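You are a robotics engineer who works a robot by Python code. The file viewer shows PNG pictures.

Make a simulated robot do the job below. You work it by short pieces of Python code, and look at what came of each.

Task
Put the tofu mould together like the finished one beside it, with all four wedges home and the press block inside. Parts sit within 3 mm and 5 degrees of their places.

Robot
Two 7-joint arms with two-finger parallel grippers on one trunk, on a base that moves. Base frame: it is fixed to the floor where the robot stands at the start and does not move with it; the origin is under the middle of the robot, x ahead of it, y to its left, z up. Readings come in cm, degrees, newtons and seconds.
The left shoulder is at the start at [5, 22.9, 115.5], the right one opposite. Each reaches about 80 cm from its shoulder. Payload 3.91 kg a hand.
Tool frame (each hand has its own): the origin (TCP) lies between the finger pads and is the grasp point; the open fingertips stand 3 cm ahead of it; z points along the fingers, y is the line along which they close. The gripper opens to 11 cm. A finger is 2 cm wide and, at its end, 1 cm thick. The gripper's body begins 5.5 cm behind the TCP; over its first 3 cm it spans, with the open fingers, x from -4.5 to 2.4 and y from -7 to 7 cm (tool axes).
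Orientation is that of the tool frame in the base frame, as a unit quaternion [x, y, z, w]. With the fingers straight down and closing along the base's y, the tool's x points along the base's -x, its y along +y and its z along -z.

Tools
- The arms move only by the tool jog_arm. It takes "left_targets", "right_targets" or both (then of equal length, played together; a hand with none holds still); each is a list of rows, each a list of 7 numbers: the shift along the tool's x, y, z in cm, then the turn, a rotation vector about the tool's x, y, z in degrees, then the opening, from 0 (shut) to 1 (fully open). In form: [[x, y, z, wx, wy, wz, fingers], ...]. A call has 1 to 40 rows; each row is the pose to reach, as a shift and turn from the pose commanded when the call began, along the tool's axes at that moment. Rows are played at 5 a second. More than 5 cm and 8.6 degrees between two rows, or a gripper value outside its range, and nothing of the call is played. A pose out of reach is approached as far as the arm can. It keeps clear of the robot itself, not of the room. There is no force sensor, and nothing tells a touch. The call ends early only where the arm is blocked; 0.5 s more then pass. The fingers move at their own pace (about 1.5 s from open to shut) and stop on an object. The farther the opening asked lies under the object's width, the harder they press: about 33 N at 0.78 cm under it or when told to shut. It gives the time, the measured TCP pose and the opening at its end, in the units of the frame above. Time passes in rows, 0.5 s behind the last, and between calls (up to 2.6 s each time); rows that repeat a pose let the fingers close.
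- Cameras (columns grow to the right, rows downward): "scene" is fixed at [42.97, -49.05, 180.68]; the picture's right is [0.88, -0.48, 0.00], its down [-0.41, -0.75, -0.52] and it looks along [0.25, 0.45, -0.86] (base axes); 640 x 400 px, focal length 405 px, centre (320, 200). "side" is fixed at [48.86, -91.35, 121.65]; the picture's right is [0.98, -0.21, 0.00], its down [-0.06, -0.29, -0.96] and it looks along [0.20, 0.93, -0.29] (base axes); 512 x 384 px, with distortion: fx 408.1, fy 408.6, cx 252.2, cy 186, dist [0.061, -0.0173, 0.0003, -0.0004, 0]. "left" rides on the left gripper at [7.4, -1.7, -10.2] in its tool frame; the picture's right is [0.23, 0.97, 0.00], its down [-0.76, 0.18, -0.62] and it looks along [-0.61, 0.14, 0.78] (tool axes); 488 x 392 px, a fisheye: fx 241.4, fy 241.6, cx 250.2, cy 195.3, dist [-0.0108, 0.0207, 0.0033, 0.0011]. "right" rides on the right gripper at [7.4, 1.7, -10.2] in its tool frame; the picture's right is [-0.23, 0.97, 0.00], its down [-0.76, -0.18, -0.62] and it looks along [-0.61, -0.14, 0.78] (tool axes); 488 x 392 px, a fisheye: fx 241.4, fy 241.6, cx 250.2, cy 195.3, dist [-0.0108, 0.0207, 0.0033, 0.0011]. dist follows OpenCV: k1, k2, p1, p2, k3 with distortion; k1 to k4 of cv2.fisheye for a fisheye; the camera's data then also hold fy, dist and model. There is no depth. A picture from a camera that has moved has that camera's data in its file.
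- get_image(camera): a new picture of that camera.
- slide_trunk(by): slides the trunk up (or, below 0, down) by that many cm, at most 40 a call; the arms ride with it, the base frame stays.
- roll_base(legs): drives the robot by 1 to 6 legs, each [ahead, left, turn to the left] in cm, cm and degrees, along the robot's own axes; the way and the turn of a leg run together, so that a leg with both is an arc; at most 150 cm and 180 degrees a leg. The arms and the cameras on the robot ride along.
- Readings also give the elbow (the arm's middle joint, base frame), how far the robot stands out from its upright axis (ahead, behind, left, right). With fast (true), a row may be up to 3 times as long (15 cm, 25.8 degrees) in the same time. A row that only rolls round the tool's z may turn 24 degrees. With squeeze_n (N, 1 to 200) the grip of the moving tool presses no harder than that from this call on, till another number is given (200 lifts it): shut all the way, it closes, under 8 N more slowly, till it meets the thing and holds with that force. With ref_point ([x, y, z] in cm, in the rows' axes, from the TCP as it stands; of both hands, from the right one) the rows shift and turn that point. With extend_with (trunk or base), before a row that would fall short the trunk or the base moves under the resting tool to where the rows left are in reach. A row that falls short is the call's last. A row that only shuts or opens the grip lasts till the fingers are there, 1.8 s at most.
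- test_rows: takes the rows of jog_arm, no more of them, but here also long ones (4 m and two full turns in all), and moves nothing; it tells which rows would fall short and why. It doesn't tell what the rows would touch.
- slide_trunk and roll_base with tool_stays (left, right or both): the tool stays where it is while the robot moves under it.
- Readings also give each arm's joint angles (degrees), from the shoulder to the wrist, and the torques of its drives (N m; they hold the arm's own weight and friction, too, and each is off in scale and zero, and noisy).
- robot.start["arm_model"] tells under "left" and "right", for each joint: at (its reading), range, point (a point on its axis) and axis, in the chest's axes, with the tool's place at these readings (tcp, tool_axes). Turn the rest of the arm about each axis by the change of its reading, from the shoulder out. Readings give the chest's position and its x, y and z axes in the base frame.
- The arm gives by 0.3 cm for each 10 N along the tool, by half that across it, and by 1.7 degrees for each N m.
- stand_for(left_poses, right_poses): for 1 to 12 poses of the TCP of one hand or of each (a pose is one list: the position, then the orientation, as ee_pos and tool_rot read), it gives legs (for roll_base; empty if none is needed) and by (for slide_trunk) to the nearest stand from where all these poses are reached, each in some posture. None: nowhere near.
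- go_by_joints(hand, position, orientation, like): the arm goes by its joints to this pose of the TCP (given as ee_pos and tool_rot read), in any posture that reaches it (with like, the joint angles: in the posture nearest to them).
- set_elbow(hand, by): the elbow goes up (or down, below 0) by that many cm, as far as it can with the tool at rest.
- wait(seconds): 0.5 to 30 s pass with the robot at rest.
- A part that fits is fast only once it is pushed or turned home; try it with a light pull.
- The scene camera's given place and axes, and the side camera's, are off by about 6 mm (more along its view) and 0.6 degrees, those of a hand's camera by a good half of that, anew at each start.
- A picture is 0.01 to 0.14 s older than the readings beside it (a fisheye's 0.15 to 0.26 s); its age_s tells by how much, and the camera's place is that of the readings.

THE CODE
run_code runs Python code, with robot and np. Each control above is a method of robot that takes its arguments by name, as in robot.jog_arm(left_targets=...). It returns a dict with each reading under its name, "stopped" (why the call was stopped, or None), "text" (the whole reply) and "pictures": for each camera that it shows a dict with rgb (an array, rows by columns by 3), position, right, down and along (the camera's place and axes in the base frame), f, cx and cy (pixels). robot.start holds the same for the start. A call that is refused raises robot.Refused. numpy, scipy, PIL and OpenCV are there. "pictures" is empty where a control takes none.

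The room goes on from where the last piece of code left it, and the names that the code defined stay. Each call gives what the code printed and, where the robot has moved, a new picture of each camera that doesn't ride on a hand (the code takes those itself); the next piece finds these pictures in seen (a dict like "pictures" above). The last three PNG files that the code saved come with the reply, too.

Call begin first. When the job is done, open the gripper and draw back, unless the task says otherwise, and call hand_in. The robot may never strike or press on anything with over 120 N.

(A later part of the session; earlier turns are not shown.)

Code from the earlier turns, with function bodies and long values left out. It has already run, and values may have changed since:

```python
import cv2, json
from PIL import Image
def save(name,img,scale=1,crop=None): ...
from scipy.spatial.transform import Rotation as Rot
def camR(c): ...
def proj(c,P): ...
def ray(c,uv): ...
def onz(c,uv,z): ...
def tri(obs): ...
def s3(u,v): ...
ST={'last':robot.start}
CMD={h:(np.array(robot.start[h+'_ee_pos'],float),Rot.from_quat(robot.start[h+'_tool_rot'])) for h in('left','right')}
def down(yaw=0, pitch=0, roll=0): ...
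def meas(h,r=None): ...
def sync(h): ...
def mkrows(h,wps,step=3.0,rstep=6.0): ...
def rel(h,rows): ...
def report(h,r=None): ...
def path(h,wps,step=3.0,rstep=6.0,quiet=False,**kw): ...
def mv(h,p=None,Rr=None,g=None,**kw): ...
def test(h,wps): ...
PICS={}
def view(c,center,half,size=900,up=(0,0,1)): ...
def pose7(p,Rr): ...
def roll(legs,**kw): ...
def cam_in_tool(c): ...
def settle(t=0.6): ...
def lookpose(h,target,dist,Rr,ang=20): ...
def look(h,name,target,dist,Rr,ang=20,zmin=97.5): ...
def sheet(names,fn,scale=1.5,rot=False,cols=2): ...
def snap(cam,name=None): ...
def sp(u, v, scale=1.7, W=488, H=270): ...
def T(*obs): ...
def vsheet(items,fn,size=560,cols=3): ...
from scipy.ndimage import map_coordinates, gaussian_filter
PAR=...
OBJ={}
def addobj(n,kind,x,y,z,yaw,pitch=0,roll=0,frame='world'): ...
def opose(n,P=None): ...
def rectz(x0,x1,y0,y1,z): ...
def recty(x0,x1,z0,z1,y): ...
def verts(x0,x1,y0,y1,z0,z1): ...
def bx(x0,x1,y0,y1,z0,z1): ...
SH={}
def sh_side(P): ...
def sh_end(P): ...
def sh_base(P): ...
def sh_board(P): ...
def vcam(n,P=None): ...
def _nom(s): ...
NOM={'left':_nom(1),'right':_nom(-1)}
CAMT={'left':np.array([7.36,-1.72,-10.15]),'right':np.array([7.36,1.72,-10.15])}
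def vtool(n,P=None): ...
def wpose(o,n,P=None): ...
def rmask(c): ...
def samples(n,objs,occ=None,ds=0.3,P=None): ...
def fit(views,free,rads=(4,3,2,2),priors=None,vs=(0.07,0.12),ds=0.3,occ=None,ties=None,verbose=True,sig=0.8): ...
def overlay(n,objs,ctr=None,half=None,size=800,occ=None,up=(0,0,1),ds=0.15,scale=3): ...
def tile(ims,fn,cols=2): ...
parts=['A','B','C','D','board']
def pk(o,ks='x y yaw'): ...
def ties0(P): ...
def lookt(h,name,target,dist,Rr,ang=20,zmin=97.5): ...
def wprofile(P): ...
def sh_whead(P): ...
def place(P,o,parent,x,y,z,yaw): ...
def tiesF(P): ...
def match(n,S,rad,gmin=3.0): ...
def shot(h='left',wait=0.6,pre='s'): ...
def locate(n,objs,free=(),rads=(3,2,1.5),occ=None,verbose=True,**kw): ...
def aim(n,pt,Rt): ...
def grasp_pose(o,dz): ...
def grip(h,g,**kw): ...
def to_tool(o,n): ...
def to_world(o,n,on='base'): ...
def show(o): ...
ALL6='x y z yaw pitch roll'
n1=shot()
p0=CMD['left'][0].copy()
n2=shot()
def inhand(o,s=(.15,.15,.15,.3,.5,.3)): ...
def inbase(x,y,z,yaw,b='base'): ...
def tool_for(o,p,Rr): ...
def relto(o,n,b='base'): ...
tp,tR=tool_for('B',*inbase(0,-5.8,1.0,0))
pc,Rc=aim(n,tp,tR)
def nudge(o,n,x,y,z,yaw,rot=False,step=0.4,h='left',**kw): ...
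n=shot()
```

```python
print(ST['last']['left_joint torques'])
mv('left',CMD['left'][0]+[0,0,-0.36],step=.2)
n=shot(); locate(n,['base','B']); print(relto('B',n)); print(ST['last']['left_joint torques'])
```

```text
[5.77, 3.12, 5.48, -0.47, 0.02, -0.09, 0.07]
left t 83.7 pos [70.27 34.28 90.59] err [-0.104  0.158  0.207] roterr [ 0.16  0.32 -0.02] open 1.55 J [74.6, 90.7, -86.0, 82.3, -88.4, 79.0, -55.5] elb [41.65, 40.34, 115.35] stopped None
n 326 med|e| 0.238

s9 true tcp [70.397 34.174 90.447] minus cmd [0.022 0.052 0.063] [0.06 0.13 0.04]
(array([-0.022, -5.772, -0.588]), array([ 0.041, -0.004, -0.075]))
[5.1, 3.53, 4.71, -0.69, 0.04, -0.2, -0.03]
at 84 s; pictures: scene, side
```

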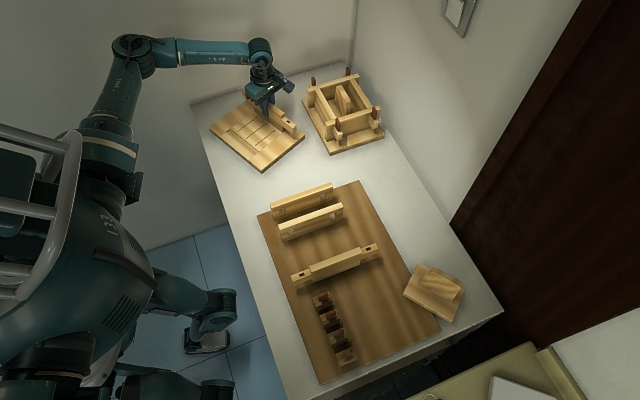

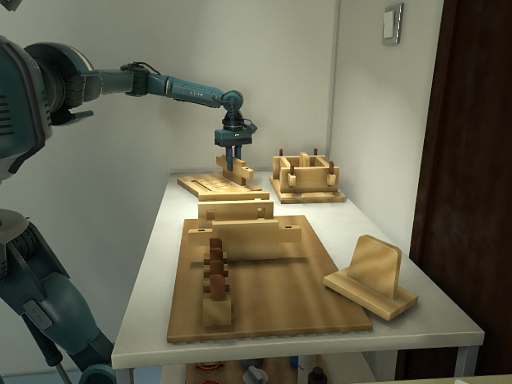

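```python
to_world('B',n); PAR['B.z']=PAR['base.z']-.5; PAR['B.pitch']=PAR['B.roll']=0
grip('left',0.42)
n1=shot()
mv('left',CMD['left'][0]+[0,0,7],step=1.5)
mv('left',inbase(-1,1,18,0)[0]); n2=shot()
fit({n1:['base','B'],n2:['base','B']},pk('B',ALL6),rads=(3,2,1.5)); print(relto('B',n2))
for m in(n1,n2): print(np.array([PAR[m+'@'+k] for k in 'xyzabc']).round(2))
Image.fromarray(overlay(n2,['base','B'])).save('a.png')
```

```text
left t 85.1 pos [70.27 34.25 90.58] err [-0.104  0.128  0.197] roterr [ 0.02  0.14 -0.02] open 4.66 J [74.6, 90.7, -86.0, 82.4, -88.4, 78.9, -55.5] elb [41.65, 40.34, 115.35] stopped None
left t 87.1 pos [70.44 34.1  97.56] err [ 0.066 -0.022  0.177] roterr [ 0.02  0.14 -0.02] open 4.66 J [79.4, 91.7, -78.1, 83.4, -89.9, 91.4, -55.4] elb [40.8, 40.77, 115.75] stopped None
left t 88.3 pos [ 64.2   31.01 101.88] err [-0.037 -0.077 -0.055] roterr [ 0.02  0.14 -0.02] open 4.66 J [81.5, 100.4, -73.4, 101.6, -86.9, 97.9, -45.5] elb [36.91, 42.39, 116.79] stopped None
n 779 med|e| 0.211
B.x=70.409(0.033)  B.y=34.129(0.051)  B.z=83.290(0.053)  B.yaw=108.338(0.096)  B.pitch=0.447(0.379)  B.roll=-0.278(0.216)
(array([-0.068, -5.818, -0.644]), array([-0.114,  0.447, -0.278]))
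[ 0.09 -0.02  0.04  0.03  0.07  0.05]
[ 0.01 -0.1   0.08 -0.07 -0.05  0.04]
at 89 s; pictures: scene, side, a.png
```

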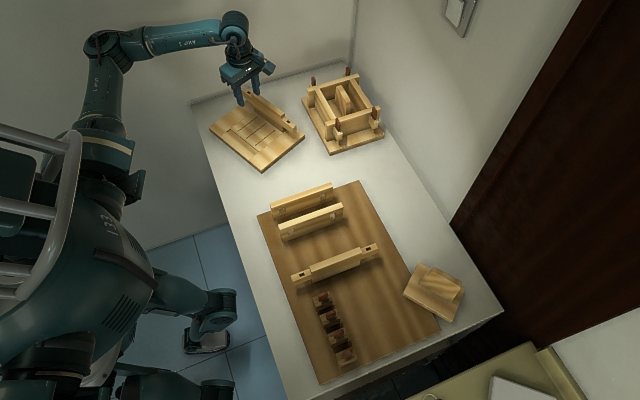

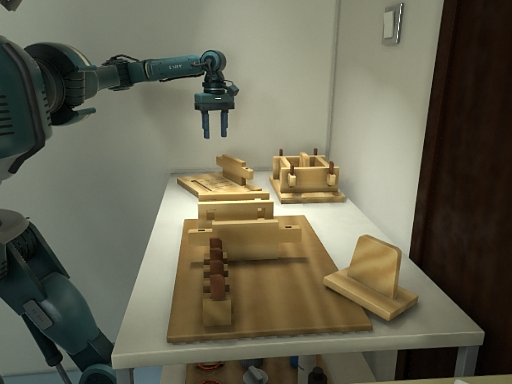

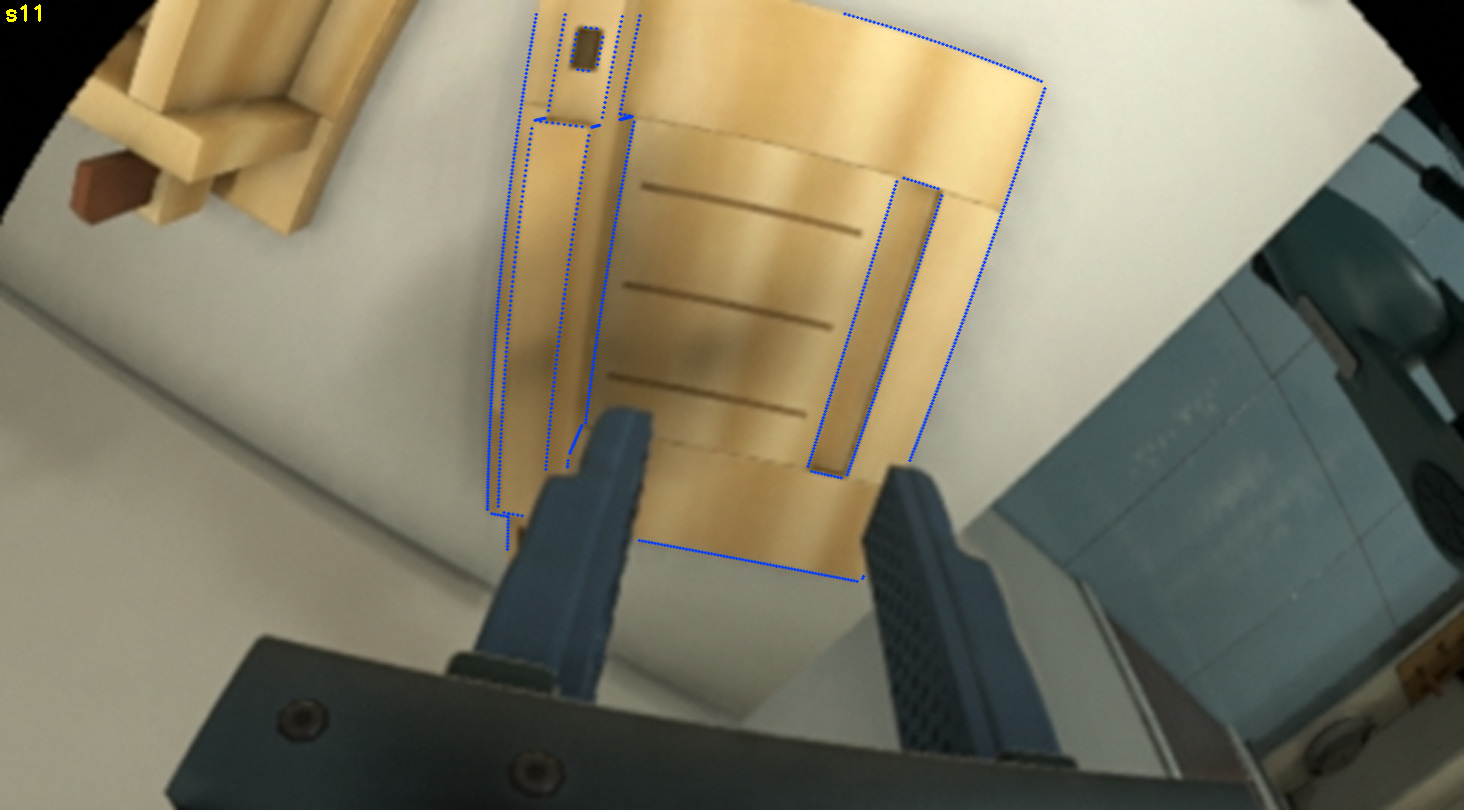

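```python
PAR['B.pitch']=PAR['B.roll']=0; PAR['B.z']=PAR['base.z']-.5
fit({n1:['base','B'],n2:['base','B']},pk('B'),rads=(2,1.5)); print(relto('B',n2))
onboard=['A','C','D','board']
def pick_wall(o,dz,others):
    gp,gR=grasp_pose(o,dz)
    path('left',[((64,10,102),down(45),0.42),(gp+[0,0,12],gR),(gp+[0,0,6],gR)])
    n=shot(); locate(n,others+[o])
    pc,Rc=aim(n,gp,gR)
    mv('left',pc+[0,0,6],Rc,quiet=True); mv('left',pc,Rc,step=1.5)
    n=shot(); p,Rr=locate(n,others+[o]); print('to goal',p-gp,np.degrees((Rr*gR.inv()).as_rotvec()))
    if np.abs(p-gp)[:2].max()>.08:
        pc,Rc=aim(n,gp,gR); mv('left',pc,Rc); n=shot(); p,Rr=locate(n,others+[o]); print('to goal',p-gp,np.degrees((Rr*gR.inv()).as_rotvec()))
    assert np.abs(p-gp).max()<.2
    grip('left',0.0)
    n1=shot(); locate(n1,others,occ=[o]); to_tool(o,n1); show(o)
    p0=CMD['left'][0].copy()
    mv('left',p0+[0,0,2],step=1,quiet=True); mv('left',p0+[0,0,11.5])
    n2=shot()
    fit({n1:others+[o],n2:others+[o]},pk(o,ALL6),rads=(3,2,1.5),priors=inhand(o,(.1,.1,.05,.3,.15,.3)))
    return n2
n2=pick_wall('A',7.0,['C','D','board'])
Image.fromarray(overlay(n2,onboard)).save('a.png')
```

```text
n 748 med|e| 0.205
B.x=70.363(0.017)  B.y=34.173(0.022)  B.yaw=108.316(0.096)
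(array([-0.011, -5.788, -0.5  ]), array([-0.136,  0.   ,  0.   ]))
left t 94.0 pos [ 63.62 -18.5   95.98] err [-0.127  0.113 -0.034] roterr [ 0.22 -0.13  0.08] open 4.66 J [84.1, 24.4, -82.7, 83.5, -96.0, 94.4, -103.1] elb [58.3, 10.88, 113.02] stopped None
n 754 med|e| 0.215

s12 true tcp [ 63.653 -18.58   95.787] minus cmd [-0.094  0.033 -0.227] [ 0.54 -0.    0.13]
left t 96.2 pos [ 63.64 -18.54  90.35] err [-0.201  0.106  0.109] roterr [0.2  0.13 0.21] open 4.66 J [79.0, 24.3, -85.3, 82.1, -99.7, 88.5, -104.2] elb [57.72, 11.0, 110.19] stopped None
n 485 med|e| 0.204

s13 true tcp [ 63.757 -18.586  90.264] minus cmd [-0.084  0.06   0.022] [0.28 0.32 0.29]
to goal [0.01  0.027 0.249] [-0.265  0.319  0.159]
Traceback (most recent call last):
  File "code28", line 22, in <module>
    n2=pick_wall('A',7.0,['C','D','board'])
  File "code28", line 14, in pick_wall
    assert np.abs(p-gp).max()<.2
           ^^^^^^^^^^^^^^^^^^^^^
AssertionError
at 97 s; pictures: scene, side
```

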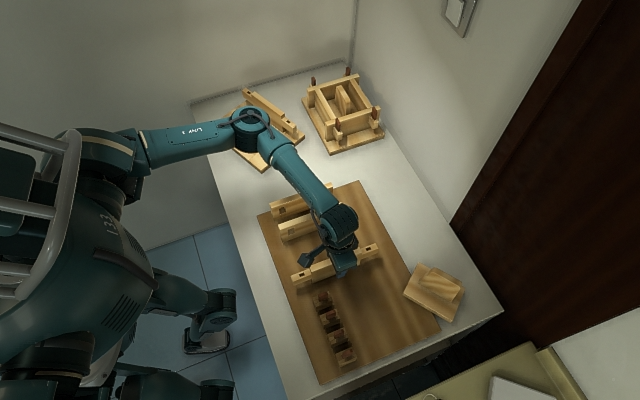

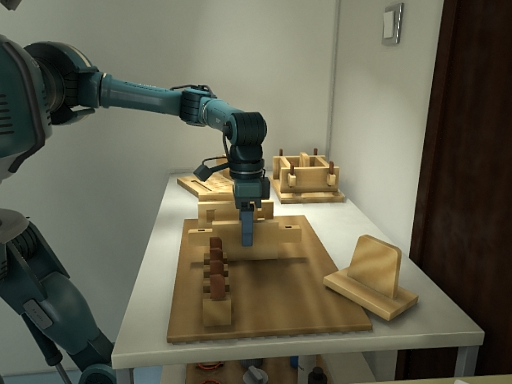

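```python
def grab_lift(o,others,lift=11.5):
    grip('left',0.0)
    n1=shot(); locate(n1,others,occ=[o]); to_tool(o,n1); show(o)
    p0=CMD['left'][0].copy()
    mv('left',p0+[0,0,2],step=1,quiet=True); mv('left',p0+[0,0,lift])
    n2=shot()
    fit({n1:others+[o],n2:others+[o]},pk(o,ALL6),rads=(3,2,1.5),priors=inhand(o,(.1,.1,.05,.3,.15,.3)))
    return n2
gp,gR=grasp_pose('A',7.0)
pc,Rc=aim('s13',gp,gR); mv('left',pc,Rc); n=shot(); p,Rr=locate(n,onboard); print('to goal',p-gp,np.degrees((Rr*gR.inv()).as_rotvec()))
assert np.abs(p-gp)[:2].max()<.15
n2=grab_lift('A',['C','D','board'])
Image.fromarray(overlay(n2,onboard)).save('a.png')
```

```text
left t 97.5 pos [ 63.65 -18.65  90.13] err [-0.181  0.023  0.138] roterr [ 0.25 -0.14 -0.09] open 4.66 J [78.9, 24.2, -85.7, 82.3, -100.4, 88.3, -104.1] elb [57.72, 11.0, 110.19] stopped None
n 469 med|e| 0.208

s14 true tcp [ 63.761 -18.608  90.009] minus cmd [-0.071  0.065  0.017] [0.26 0.03 0.16]
to goal [ 0.014  0.005 -0.005] [-0.014 -0.288 -0.133]
left t 98.8 pos [ 63.65 -18.66  90.15] err [-0.181  0.013  0.158] roterr [ 0.25 -0.14  0.02] open 1.56 J [79.0, 24.2, -85.7, 82.3, -100.4, 88.3, -104.1] elb [57.77, 10.75, 110.28] stopped None
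n 315 med|e| 0.211

s15 true tcp [ 63.738 -18.619  90.02 ] minus cmd [-0.094  0.054  0.028] [0.23 0.05 0.07]
A tool [   0.025    0.009    7.006  179.779   -0.275 -179.98 ]
left t 101.4 pos [ 63.56 -18.51 101.42] err [-0.271  0.163 -0.072] roterr [ 0.37 -0.15  0.02] open 1.55 J [89.1, 24.0, -80.1, 83.1, -92.4, 99.3, -103.2] elb [57.93, 10.54, 115.6] stopped None
n 1208 med|e| 0.155
A.x=0.042(0.020)  A.y=0.039(0.014)  A.z=7.043(0.030)  A.yaw=180.015(0.077)  A.pitch=-0.278(0.137)  A.roll=-180.135(0.092)
at 102 s; pictures: scene, side, a.png
```

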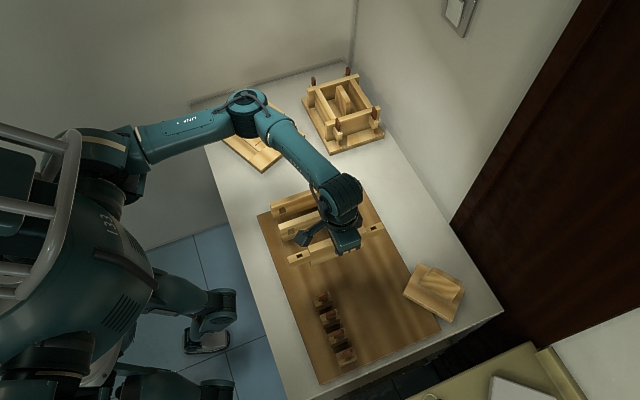

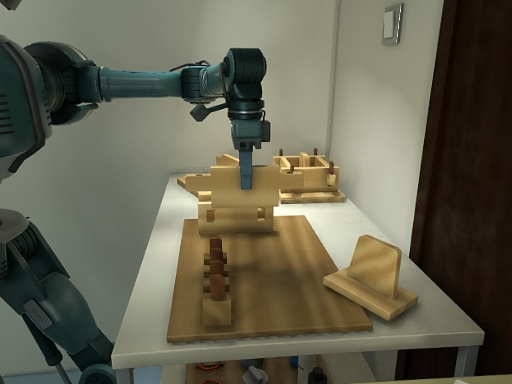

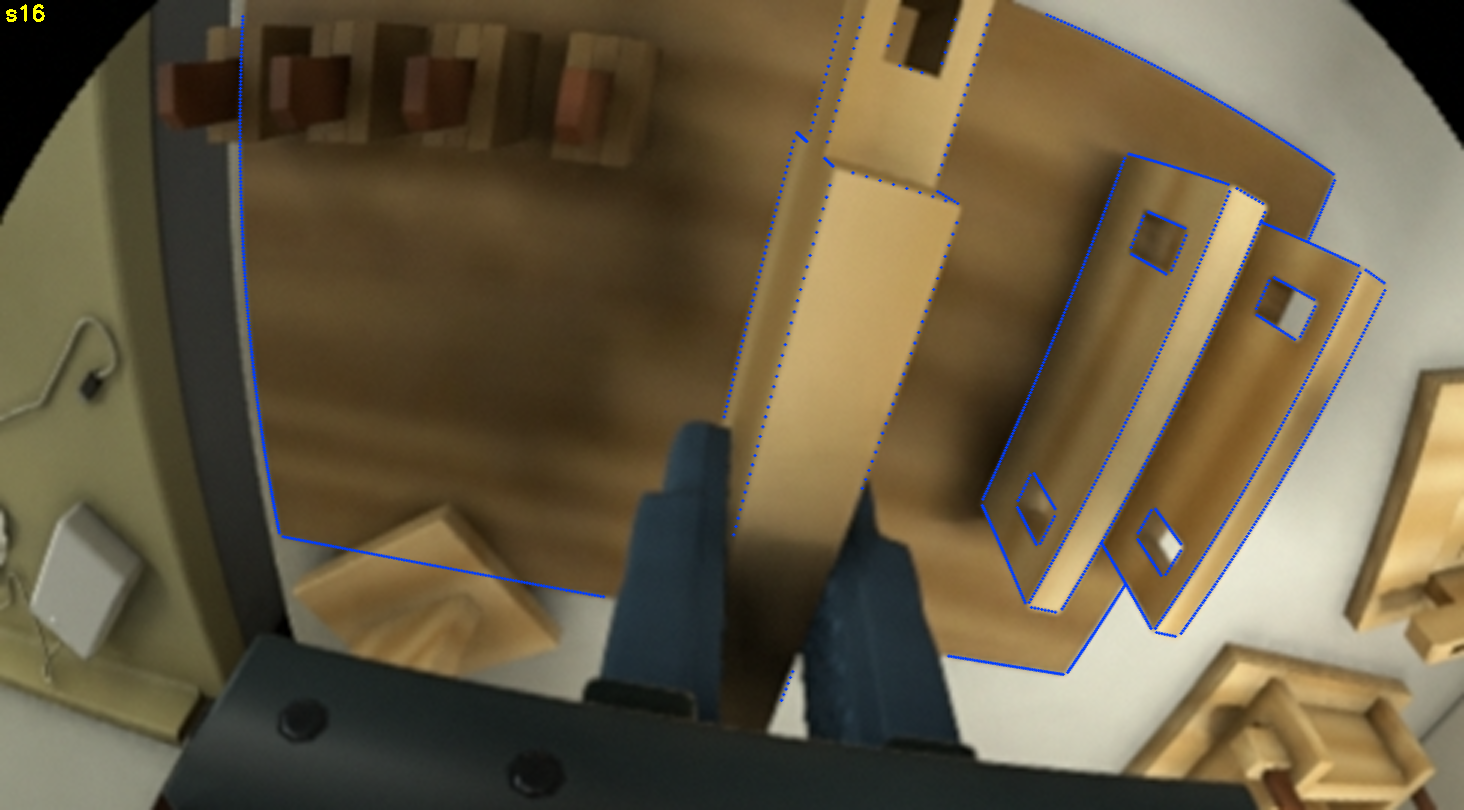

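```python
tp,tR=tool_for('A',*inbase(0,5.8,1.0,0))
test('left',[((62,10,102),down(60)),(tp+[0,0,9.5],tR),(tp,tR)])
path('left',[((62,10,102),down(60)),(tp+[0,0,9.5],tR)],step=2.5,rstep=5)
mv('left',tp+[0,0,4],tR,step=1.5)
n=shot(); locate(n,['base','B','A']); print(relto('A',n))
nudge('A',n,0,5.8,1.0,0,rot=True,step=1)
n=shot(); locate(n,['base','B','A']); print(relto('A',n))
nudge('A',n,0,5.8,0.25,0)
n=shot(); locate(n,['base','B','A']); print(relto('A',n))
Image.fromarray(overlay(n,['base','B','A'])).save('a.png')
```

```text
every row is in reach
left t 107.2 pos [ 59.23  30.59 101.53] err [-0.188  0.049  0.052] roterr [ 0.19 -0.23  0.24] open 1.55 J [82.6, 108.5, -74.6, 112.8, -85.0, 97.1, -41.9] elb [32.5, 43.37, 116.73] stopped None
left t 108.5 pos [59.41 30.68 96.  ] err [-0.008  0.139  0.022] roterr [ 0.42 -0.11  0.08] open 1.55 J [78.3, 108.9, -81.9, 113.6, -88.2, 86.1, -42.0] elb [32.45, 43.4, 117.08] stopped None
n 340 med|e| 0.238

s17 true tcp [59.469 30.58  96.036] minus cmd [0.051 0.038 0.058] [ 0.35 -0.14  0.12]
(array([0.055, 5.71 , 5.058]), array([ 0.124, -0.286, -0.241]))
left t 110.4 pos [59.35 30.67 92.01] err [-0.017  0.167  0.09 ] roterr [0.14 0.06 0.21] open 1.55 J [79.6, 107.8, -90.9, 112.7, -91.2, 79.1, -41.9] elb [32.7, 43.5, 117.08] stopped None
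n 232 med|e| 0.293

s18 true tcp [59.505 30.472 92.011] minus cmd [ 0.139 -0.031  0.092] [0.27 0.06 0.26]
(array([-0.096,  5.764,  1.034]), array([0.134, 0.015, 0.21 ]))
left t 111.7 pos [59.16 30.82 91.33] err [-0.143  0.237  0.194] roterr [0.14 0.06 0.21] open 1.55 J [78.9, 107.7, -91.8, 112.6, -91.6, 77.6, -41.9] elb [32.98, 43.25, 116.88] stopped None
n 217 med|e| 0.228

s19 true tcp [59.36  30.653 91.276] minus cmd [0.057 0.071 0.14 ] [ 0.36 -0.    0.24]
(array([0.13 , 5.835, 0.298]), array([ 0.116, -0.049,  0.124]))
at 112 s; pictures: scene, side, a.png
```

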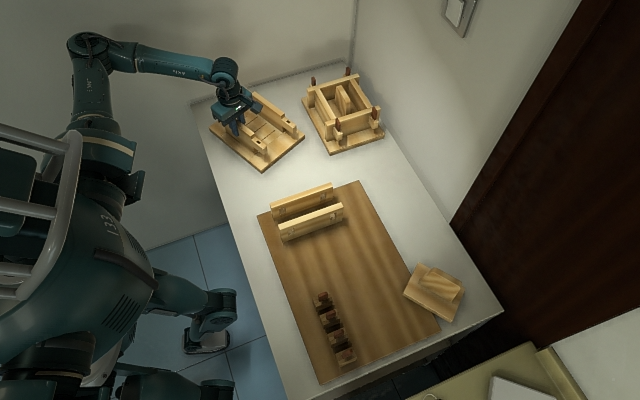

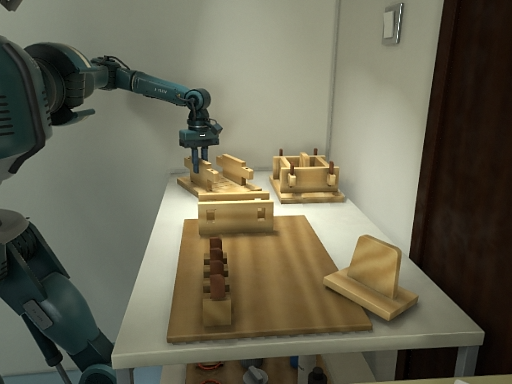

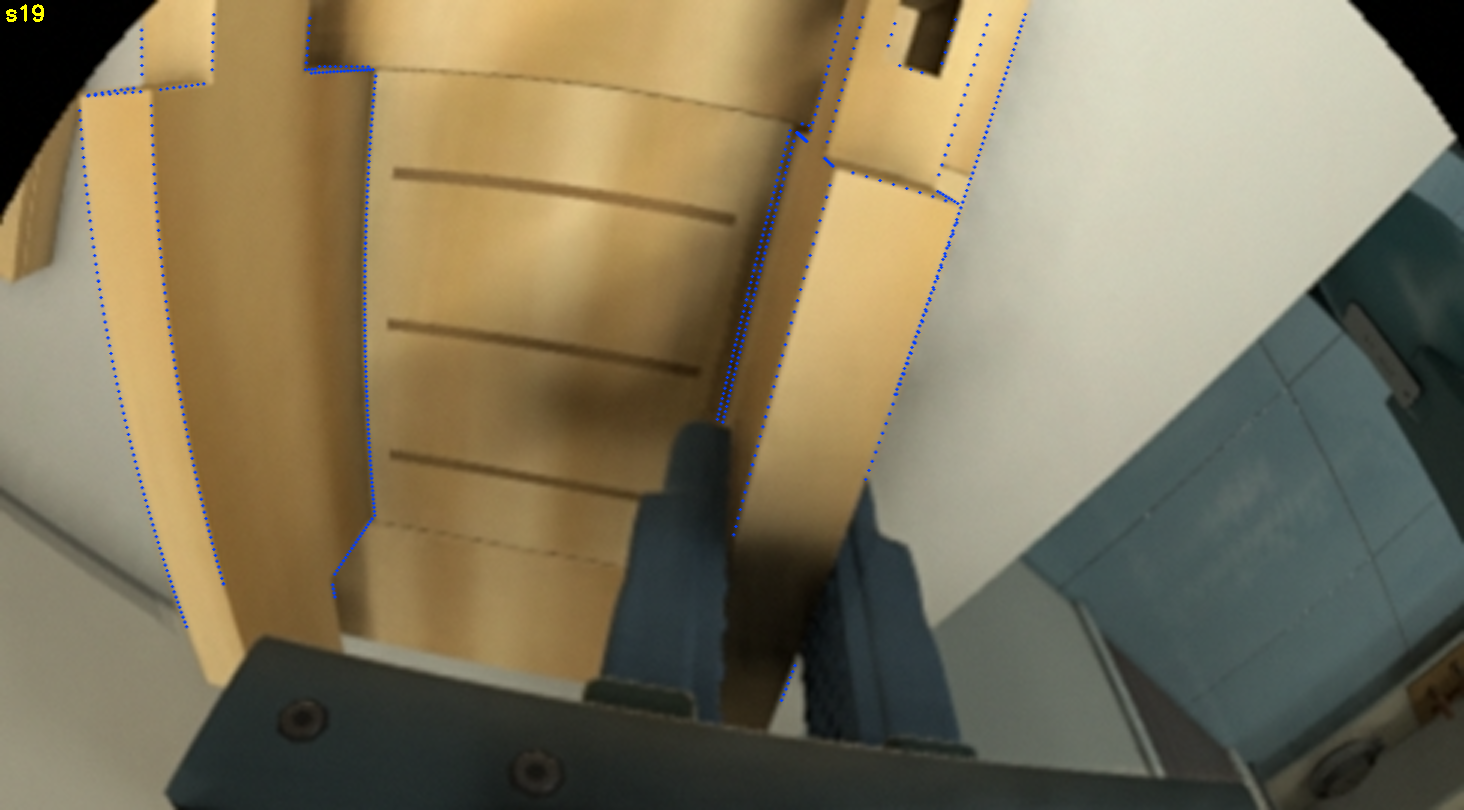

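```python
PAR.update(dl=3.9,seam=6.6)
def sh_base(P):
    a=P['BL']/2;b=P['BW']/2; E=rectz(-a,a,-b,b,0)+rectz(-a,a,-b,b,-P['BH'])
    for s in(-1,1): E+=rectz(-P['gL']/2,P['gL']/2,s*(P['gx']-P['gw']/2),s*(P['gx']+P['gw']/2),0)
    for x in(-P['dl'],0,P['dl']): E.append(((x,-3.6,0),(x,3.6,0)))
    for x in(-P['seam'],P['seam']): E.append(((x,-4.6,0),(x,4.6,0)))
    return E,[bx(-a,a,-b,b,-P['BH'],0)]
SH['base']=sh_base; RIDGE={'base':16}
_match1=match
def match(n,S,rad,gmin=3.0):
    S=_match1(n,S,rad,gmin); im=PICS[n]['fim'].mean(2); s=np.arange(-rad-3,rad+3.01,.25)
    for d in S:
        k=d['ei']>=RIDGE.get(OBJ[d['o']]['kind'],9999)
        if not k.any(): continue
        uv,nr=d['uv'][k],d['nr'][k]; tg=np.stack([nr[:,1],-nr[:,0]],1); prof=0
        for a in(-2,-1,0,1,2):
            pts=uv[:,None]+s[None,:,None]*nr[:,None]+a*tg[:,None]; prof=prof+map_coordinates(im,[pts[...,1],pts[...,0]],order=3,mode='nearest',prefilter=False)/5
        g=(prof[:,:-24]+prof[:,24:])/2-prof[:,12:-12]; ss=s[12:-12]; j=np.clip(g.argmax(1),1,len(ss)-2); i=np.arange(len(j))
        y0,y1,y2=g[i,j-1],g[i,j],g[i,j+1]; off=ss[j]+.25*np.clip(.5*(y0-y2)/np.minimum(y0-2*y1+y2,-1e-9),-1,1)
        d['tg'][k]=uv+off[:,None]*nr; d['w'][k]=d['wt'][k]*(y1>4)*np.sqrt(np.clip(y1/20,0,1))
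    return S
def rmask(c):
    if 'mask2' in c: return c['mask2']
    im=gaussian_filter(c['rgb'].astype(float),(1,1,0))
    m=(im[...,2]-im[...,0]>3)|(im.max(2)<14)
    if c['cam'] in('left','right'):
        H,W=m.shape; mm=np.zeros((H,W),np.uint8)
        poly=np.array([(45,245),(86,212),(100,213),(200,234),(300,248),(415,260),(460,392),(0,392)]) if c['open']<8 else np.array([(45,245),(75,198),(100,200),(200,228),(300,246),(415,256),(460,392),(0,392)])
        if c['cam']=='right': poly=np.array([(80,290),(100,238),(250,222),(370,198),(415,188),(488,300),(488,392),(40,392)])
        cv2.fillPoly(mm,[poly.astype(np.int32)],1); m|=mm>0
    c['mask2']=cv2.dilate(m.astype(np.uint8),np.ones((7,7),np.uint8))>0
    return c['mask2']
fit({m:['base'] for m in('B1','B2','B3','B4','B5','B6')},['dl','seam'],rads=(4,2,1.5))
for m in('s17','s18','s19'):
    locate(m,['base','B','A']); print(relto('A',m))
Image.fromarray(overlay(n,['base','B','A'])).save('a.png')
```

```text
n 3276 med|e| 0.121
dl=4.004(0.006)  seam=6.569(0.011)
n 477 med|e| 0.198

s17 true tcp [59.47  30.569 96.037] minus cmd [0.052 0.028 0.059] [ 0.36 -0.14  0.1 ]
(array([0.046, 5.711, 5.059]), array([ 0.105, -0.293, -0.248]))
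n 401 med|e| 0.213

s18 true tcp [59.486 30.545 92.006] minus cmd [0.119 0.042 0.086] [0.29 0.06 0.26]
(array([-0.017,  5.759,  1.028]), array([ 0.139, -0.008,  0.206]))
n 386 med|e| 0.18

s19 true tcp [59.37  30.63  91.271] minus cmd [0.068 0.047 0.135] [ 0.32 -0.02  0.22]
(array([0.099, 5.832, 0.293]), array([ 0.099, -0.007,  0.123]))
at 112 s; pictures: a.png
```

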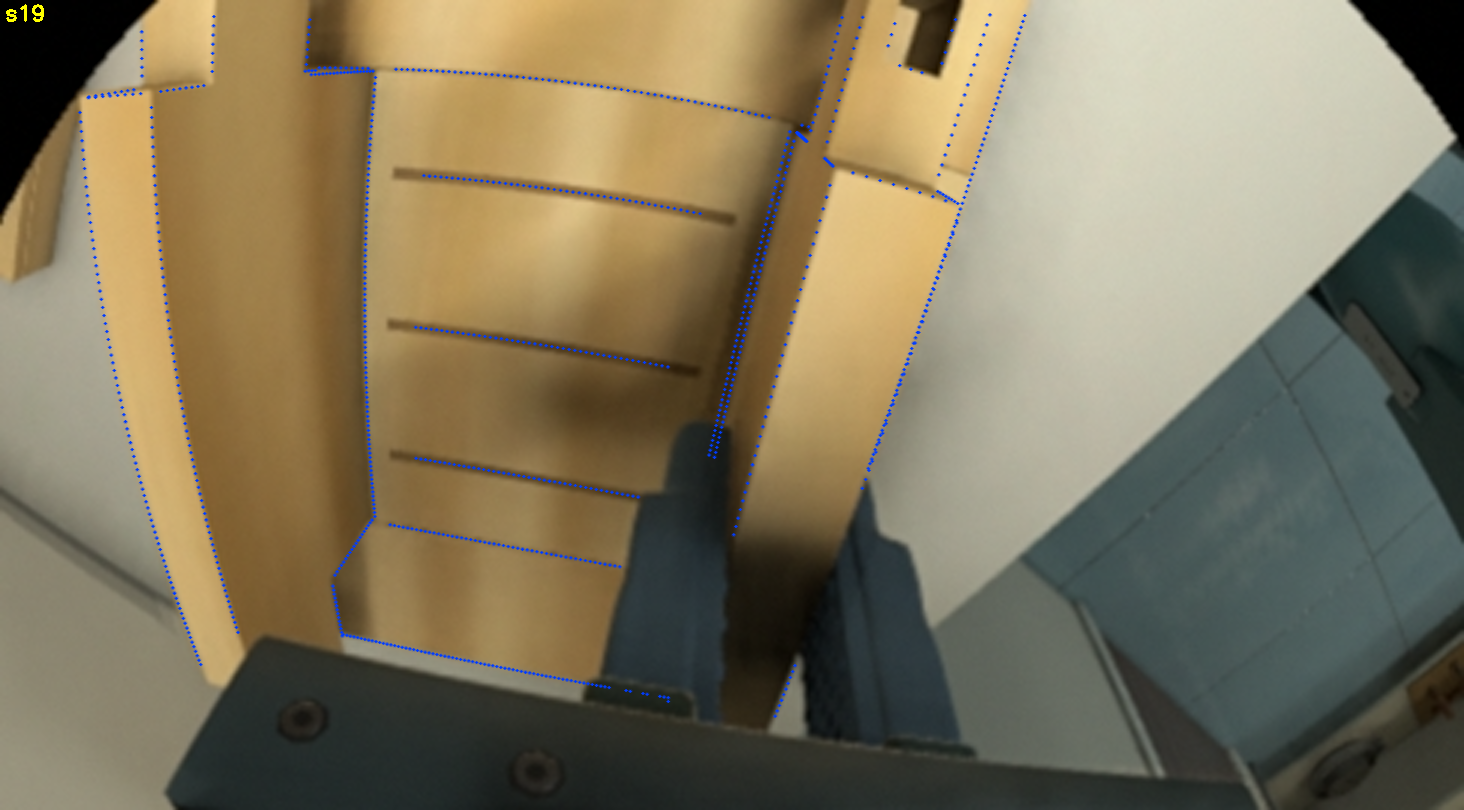

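```python
def toolcam(cam):
    """calibrated camera in the tool's frame"""
    c=PICS['B6' if cam=='left' else 'R0']; M=NOM[cam]; P=PAR
    mp=np.array([P[cam+'#'+k] for k in 'xyz']); mr=np.array([P[cam+'#'+k] for k in 'abc'])
    v={k:c[k] for k in('f','fy','cx','cy','dist','model')}; v['position']=CAMT[cam]+mp@M
    v['right'],v['down'],v['along']=Rot.from_rotvec(np.radians(mr)).as_matrix().T@M
    return v
def fingermask(c):
    v=toolcam(c['cam']); mm=np.zeros(c['rgb'].shape[:2],np.uint8); o=c['open']/2
    for s in(-1,1):
        for (x0,x1,y0,y1,z0,z1) in[(-1,1,0,1.0,0,2.9),(-1.05,1.05,0,1.6,-4.5,.4),(-1.2,1.25,.1,1.9,-5.5,-4.2)]:
            X=np.array([(x,s*(o+y),z) for x in(x0,x1) for y in(y0,y1) for z in np.linspace(z0,z1,4)])
            cv2.fillConvexPoly(mm,cv2.convexHull(proj(v,X).round().astype(np.int32)),1)
    return mm>0
def rmask(c):
    if 'mask3' in c: return c['mask3']
    im=gaussian_filter(c['rgb'].astype(float),(1,1,0)); m=(im[...,2]-im[...,0]>8)|(im.max(2)<10)
    if c['cam'] in('left','right'):
        H,W=m.shape; mm=np.zeros((H,W),np.uint8)
        poly=np.array([(45,245),(86,212),(100,213),(200,234),(300,248),(415,260),(460,392),(0,392)])
        if c['cam']=='right': poly=np.array([(80,290),(100,238),(250,222),(370,198),(415,188),(488,300),(488,392),(40,392)])
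        cv2.fillPoly(mm,[poly.astype(np.int32)],1); m|=(mm>0)|fingermask(c)
    c['mask3']=cv2.dilate(m.astype(np.uint8),np.ones((7,7),np.uint8))>0
    return c['mask3']
locate(n,['base','B','A']); print(relto('A',n))
nudge('A',n,0.02,5.8,0.2,0)
n=shot(); locate(n,['base','B','A']); q,e=relto('A',n); print(q,e)
if abs(q[0])<.06 and abs(q[1]-5.8)<.06:
    mv('left',CMD['left'][0]+[0,0,-0.45],step=.25)
    n=shot(); locate(n,['base','B','A']); print(relto('A',n))
im=overlay(n,['base','B','A']); mk=cv2.resize(rmask(PICS[n])[:270].astype(np.uint8),None,fx=3,fy=3,interpolation=cv2.INTER_NEAREST)>0; im[mk,0]+=40
Image.fromarray(im).save('a.png')
```

```text
n 369 med|e| 0.176

s19 true tcp [59.37  30.63  91.272] minus cmd [0.068 0.047 0.136] [ 0.32 -0.02  0.22]
(array([0.1  , 5.832, 0.294]), array([ 0.098, -0.008,  0.124]))
left t 112.7 pos [59.36 30.56 91.09] err [0.001 0.043 0.048] roterr [0.14 0.06 0.21] open 1.55 J [78.8, 107.5, -91.9, 112.6, -91.7, 77.4, -41.7] elb [32.79, 43.29, 116.73] stopped None
n 368 med|e| 0.172

s20 true tcp [59.401 30.479 91.155] minus cmd [ 0.043 -0.039  0.113] [ 0.24 -0.03  0.22]
[-0.063  5.852  0.177] [0.101 0.068 0.132]
at 113 s; pictures: scene, side, a.png
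```

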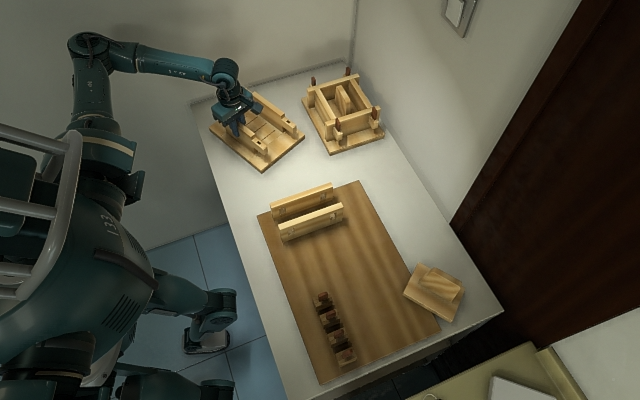

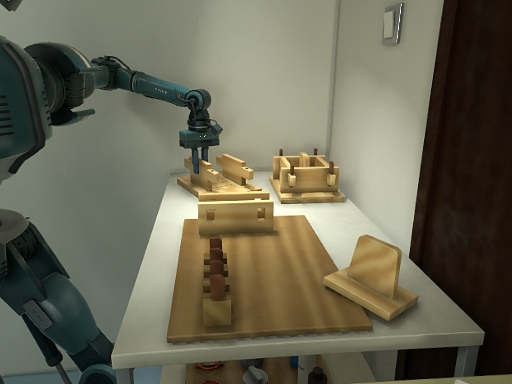

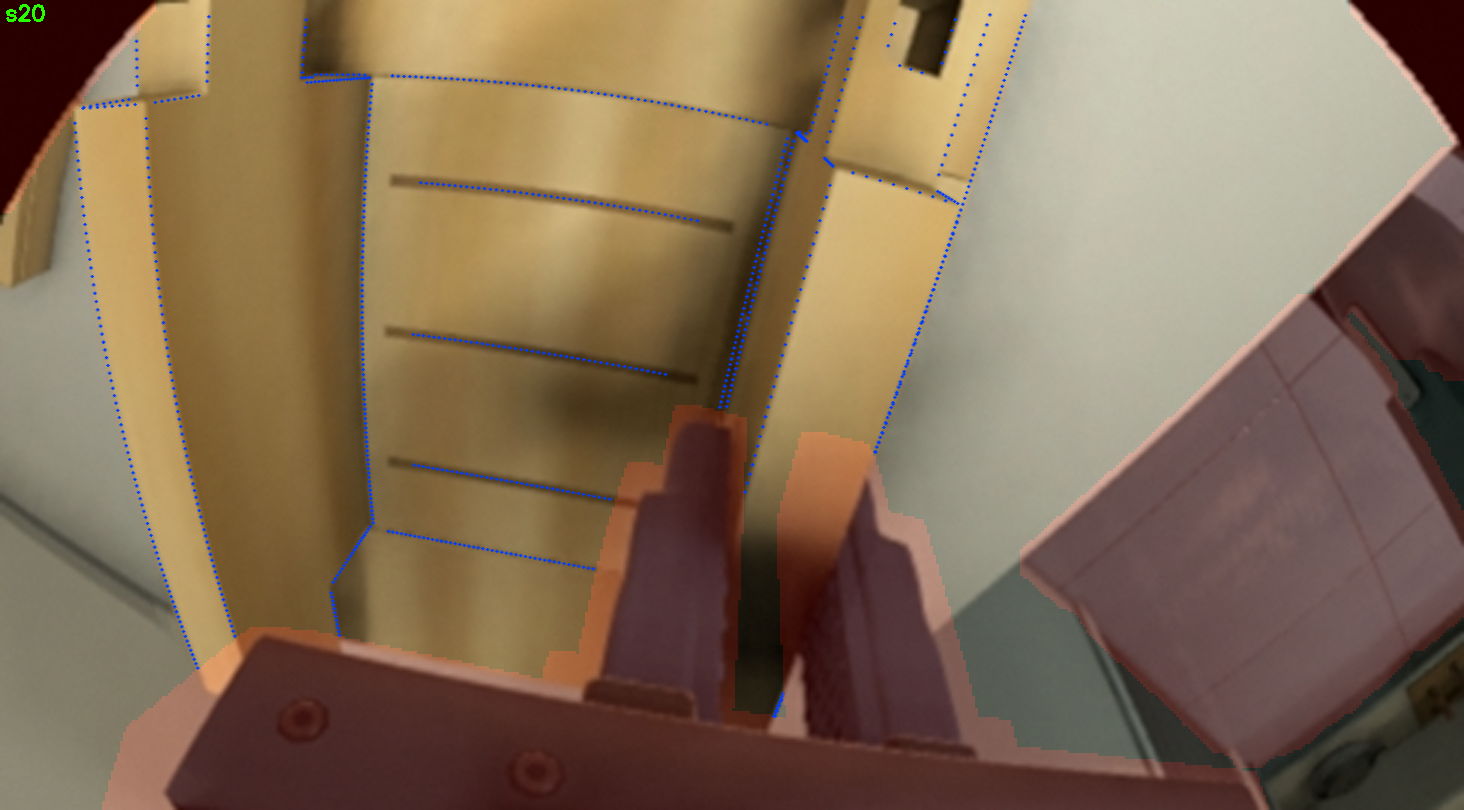

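```python
def bvec(v): return opose('base')[1].apply(v)
mv('left',CMD['left'][0]+bvec([0.03,-0.035,-0.42]),step=.22)
n=shot(); locate(n,['base','B','A']); q,e=relto('A',n); print(q,e); print(ST['last']['left_joint torques'])
```

```text
left t 114.0 pos [59.31 30.78 90.66] err [-0.072  0.223  0.038] roterr [0.14 0.06 0.21] open 1.55 J [78.5, 107.3, -92.5, 112.2, -91.8, 76.6, -41.9] elb [33.11, 43.22, 116.95] stopped None
n 347 med|e| 0.205

s21 true tcp [59.455 30.622 90.672] minus cmd [0.072 0.066 0.05 ] [0.22 0.04 0.15]
[ 0.057  5.765 -0.306] [0.029 0.066 0.211]
[2.22, 1.85, 5.37, -0.34, -0.04, -0.08, 0.09]
at 115 s; pictures: scene, side
```

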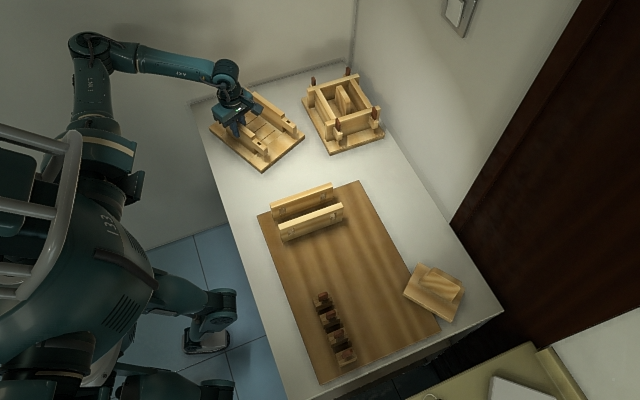

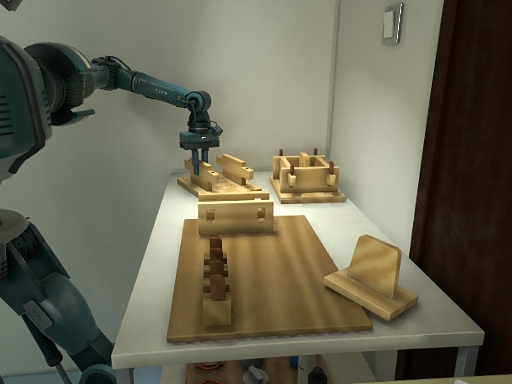

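```python
mv('left',CMD['left'][0]+bvec([-0.02,0,-0.27]),step=.15)
n=shot(); locate(n,['base','B','A']); q,e=relto('A',n); print(q,e); print(ST['last']['left_joint torques'])
assert q[2]<-.42
to_world('A',n); PAR['A.z']=PAR['base.z']-.5; PAR['A.pitch']=PAR['A.roll']=0
grip('left',0.42)
mv('left',CMD['left'][0]+[0,0,8],step=1.5)
mv('left',inbase(-4,0,20,0)[0],down(108.4),1.0); m1=shot()
mv('left',inbase(0,3,19,0)[0],down(63)); m2=shot()
mv('left',inbase(1,3,19,0)[0],down(18.4)); m3=shot()
fit({m:['base','A','B'] for m in(m1,m2,m3)},pk('A',ALL6)+pk('B',ALL6)+pk('base'),rads=(3,2,1.5)); print(relto('A',m1),relto('B',m1))
tile([overlay(m,['base','A','B'],scale=1.8) for m in(m1,m2,m3)],'a.png')
```

```text
left t 115.5 pos [59.27 30.7  90.49] err [-0.119  0.162  0.138] roterr [ 0.24 -0.01  0.3 ] open 1.55 J [78.3, 107.2, -92.8, 112.2, -92.0, 76.1, -41.8] elb [33.06, 43.21, 116.95] stopped None
n 378 med|e| 0.203

s22 true tcp [59.447 30.604 90.431] minus cmd [0.059 0.067 0.079] [0.22 0.03 0.2 ]
[ 0.042  5.776 -0.547] [0.077 0.071 0.196]
[1.95, 2.66, 4.98, 0.04, -0.04, -0.11, 0.08]
left t 116.8 pos [59.27 30.69 90.47] err [-0.119  0.152  0.118] roterr [0.3  0.09 0.3 ] open 4.66 J [78.2, 107.1, -92.8, 112.2, -92.0, 76.1, -41.8] elb [33.06, 43.21, 116.95] stopped None
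left t 118.5 pos [59.4  30.77 98.46] err [0.011 0.232 0.108] roterr [ 0.24 -0.01  0.3 ] open 4.66 J [83.9, 108.8, -82.2, 113.1, -87.3, 91.4, -42.5] elb [32.06, 43.38, 116.57] stopped None
left t 119.6 pos [ 66.18  28.93 103.94] err [0.045 0.372 0.005] roterr [-0.07 -0.09 -0.01] open 10.99 J [85.5, 94.4, -72.5, 98.5, -87.6, 102.7, -42.5] elb [39.46, 41.31, 116.24] stopped None
left t 122.1 pos [ 61.74  31.53 103.05] err [-0.283  0.128  0.115] roterr [-0.12  0.2  -0.17] open 10.99 J [84.1, 104.2, -73.1, 105.7, -85.4, 100.4, -90.4] elb [34.57, 42.56, 116.56] stopped None
left t 124.6 pos [ 61.52  32.42 103.  ] err [-0.187  0.069  0.065] roterr [-0.13  0.09 -0.34] open 10.99 J [84.6, 105.4, -73.5, 105.2, -85.4, 100.5, -136.8] elb [33.95, 43.14, 116.33] stopped None
n 1971 med|e| 0.145
A.x=59.433(0.065)  A.y=30.578(0.058)  A.z=83.357(0.038)  A.yaw=108.526(0.090)  A.pitch=0.031(0.250)  A.roll=-0.126(0.288)  B.x=70.496(0.066)  B.y=34.169(0.060)  B.z=83.370(0.046)  B.yaw=108.294(0.139)  B.pitch=0.203(0.245)  B.roll=-0.480(0.311)  base.x=64.906(0.055)  base.y=32.368(0.053)  base.yaw=108.464(0.105)
(array([ 0.036,  5.758, -0.578]), array([ 0.061,  0.031, -0.126])) (array([-0.061, -5.872, -0.565]), array([-0.17 ,  0.203, -0.48 ]))
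at 125 s; pictures: scene, side, a.png
```

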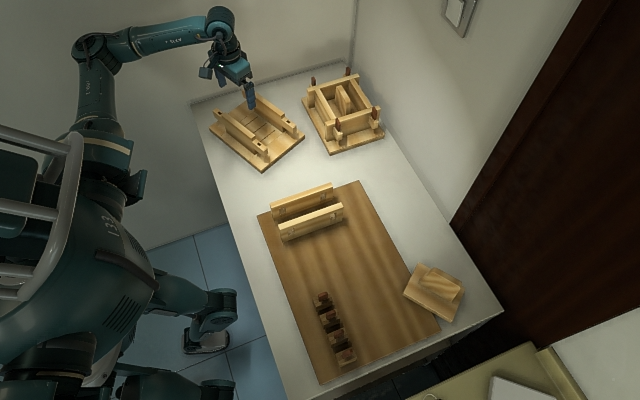

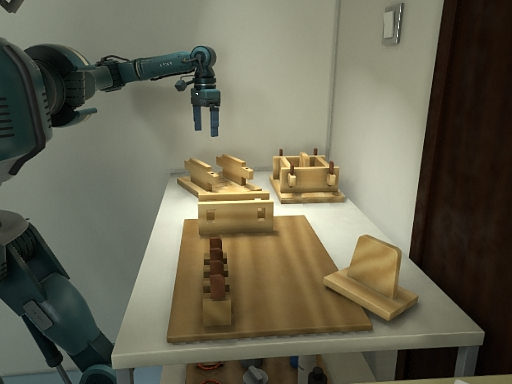

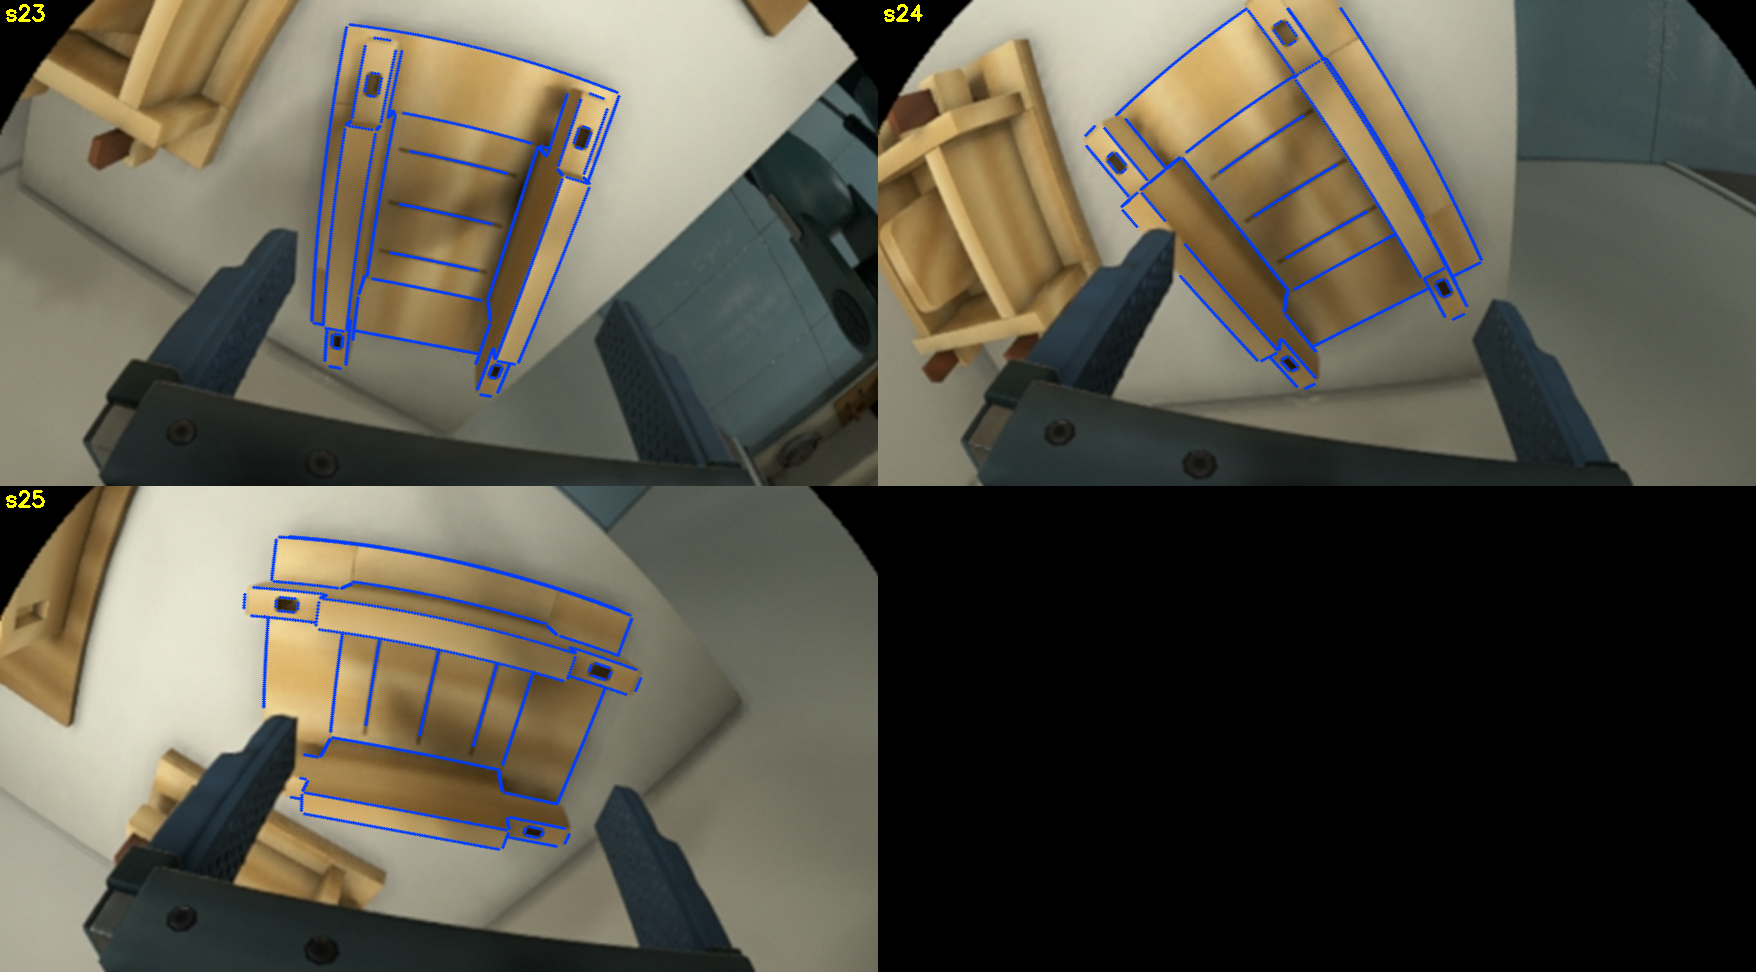

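```python
for o in 'AB': PAR[o+'.pitch']=PAR[o+'.roll']=0
fit({m:['base','A','B'] for m in(m1,m2,m3)},pk('A','x y z yaw')+pk('B','x y z yaw')+['tz1','tz0','sl0','sl1','Lt'],rads=(2,1.5)); print(relto('A',m1),relto('B',m1))
keep=dict(PAR)
VC={m:['C','D','board'] for m in('s12','s13','s14','s15')}
VC.update({m:['C','D'] for m in('s1','s2','s3')})
addobj('B0','side',64.444,-12.124,PAR['board.z'],-6.3)
fit(VC,pk('C')+pk('D')+['mw','mz0','mz1','mx'],rads=(2,1.5),occ=['B0'])
tile([overlay(m,['C','D'],c,2.5,560,occ=['B0'],ds=.2) for m,c in[('s2',(58.3,-5.4,87.6)),('s2',(59,1.2,87.6)),('s14',(58.3,-5.4,87.6)),('s14',(69.8,-6.6,87.6)),('s12',(58.3,-5.4,87.6)),('s12',(69.8,-6.6,87.6))]],'a.png',3)
```

```text
n 1937 med|e| 0.136
A.x=59.416(0.013)  A.y=30.574(0.019)  A.z=83.358(0.043)  A.yaw=108.533(0.077)  B.x=70.425(0.023)  B.y=34.157(0.023)  B.z=83.376(0.047)  B.yaw=108.405(0.092)  tz1=6.516(0.029)  tz0=3.597(0.050)  sl0=1.538(0.026)  sl1=2.790(0.026)  Lt=4.610(0.040)
(array([ 0.038,  5.775, -0.576]), array([0.069, 0.   , 0.   ])) (array([-0.051, -5.801, -0.559]), array([-0.059,  0.   ,  0.   ]))
n 2305 med|e| 0.161
C.x=64.161(0.014)  C.y=-5.143(0.024)  C.yaw=-6.177(0.081)  D.x=64.896(0.018)  D.y=1.540(0.027)  D.yaw=-6.159(0.111)  mw=1.739(0.011)  mz0=2.999(0.016)  mz1=6.142(0.011)  mx=5.823(0.007)
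at 125 s; pictures: a.png
```

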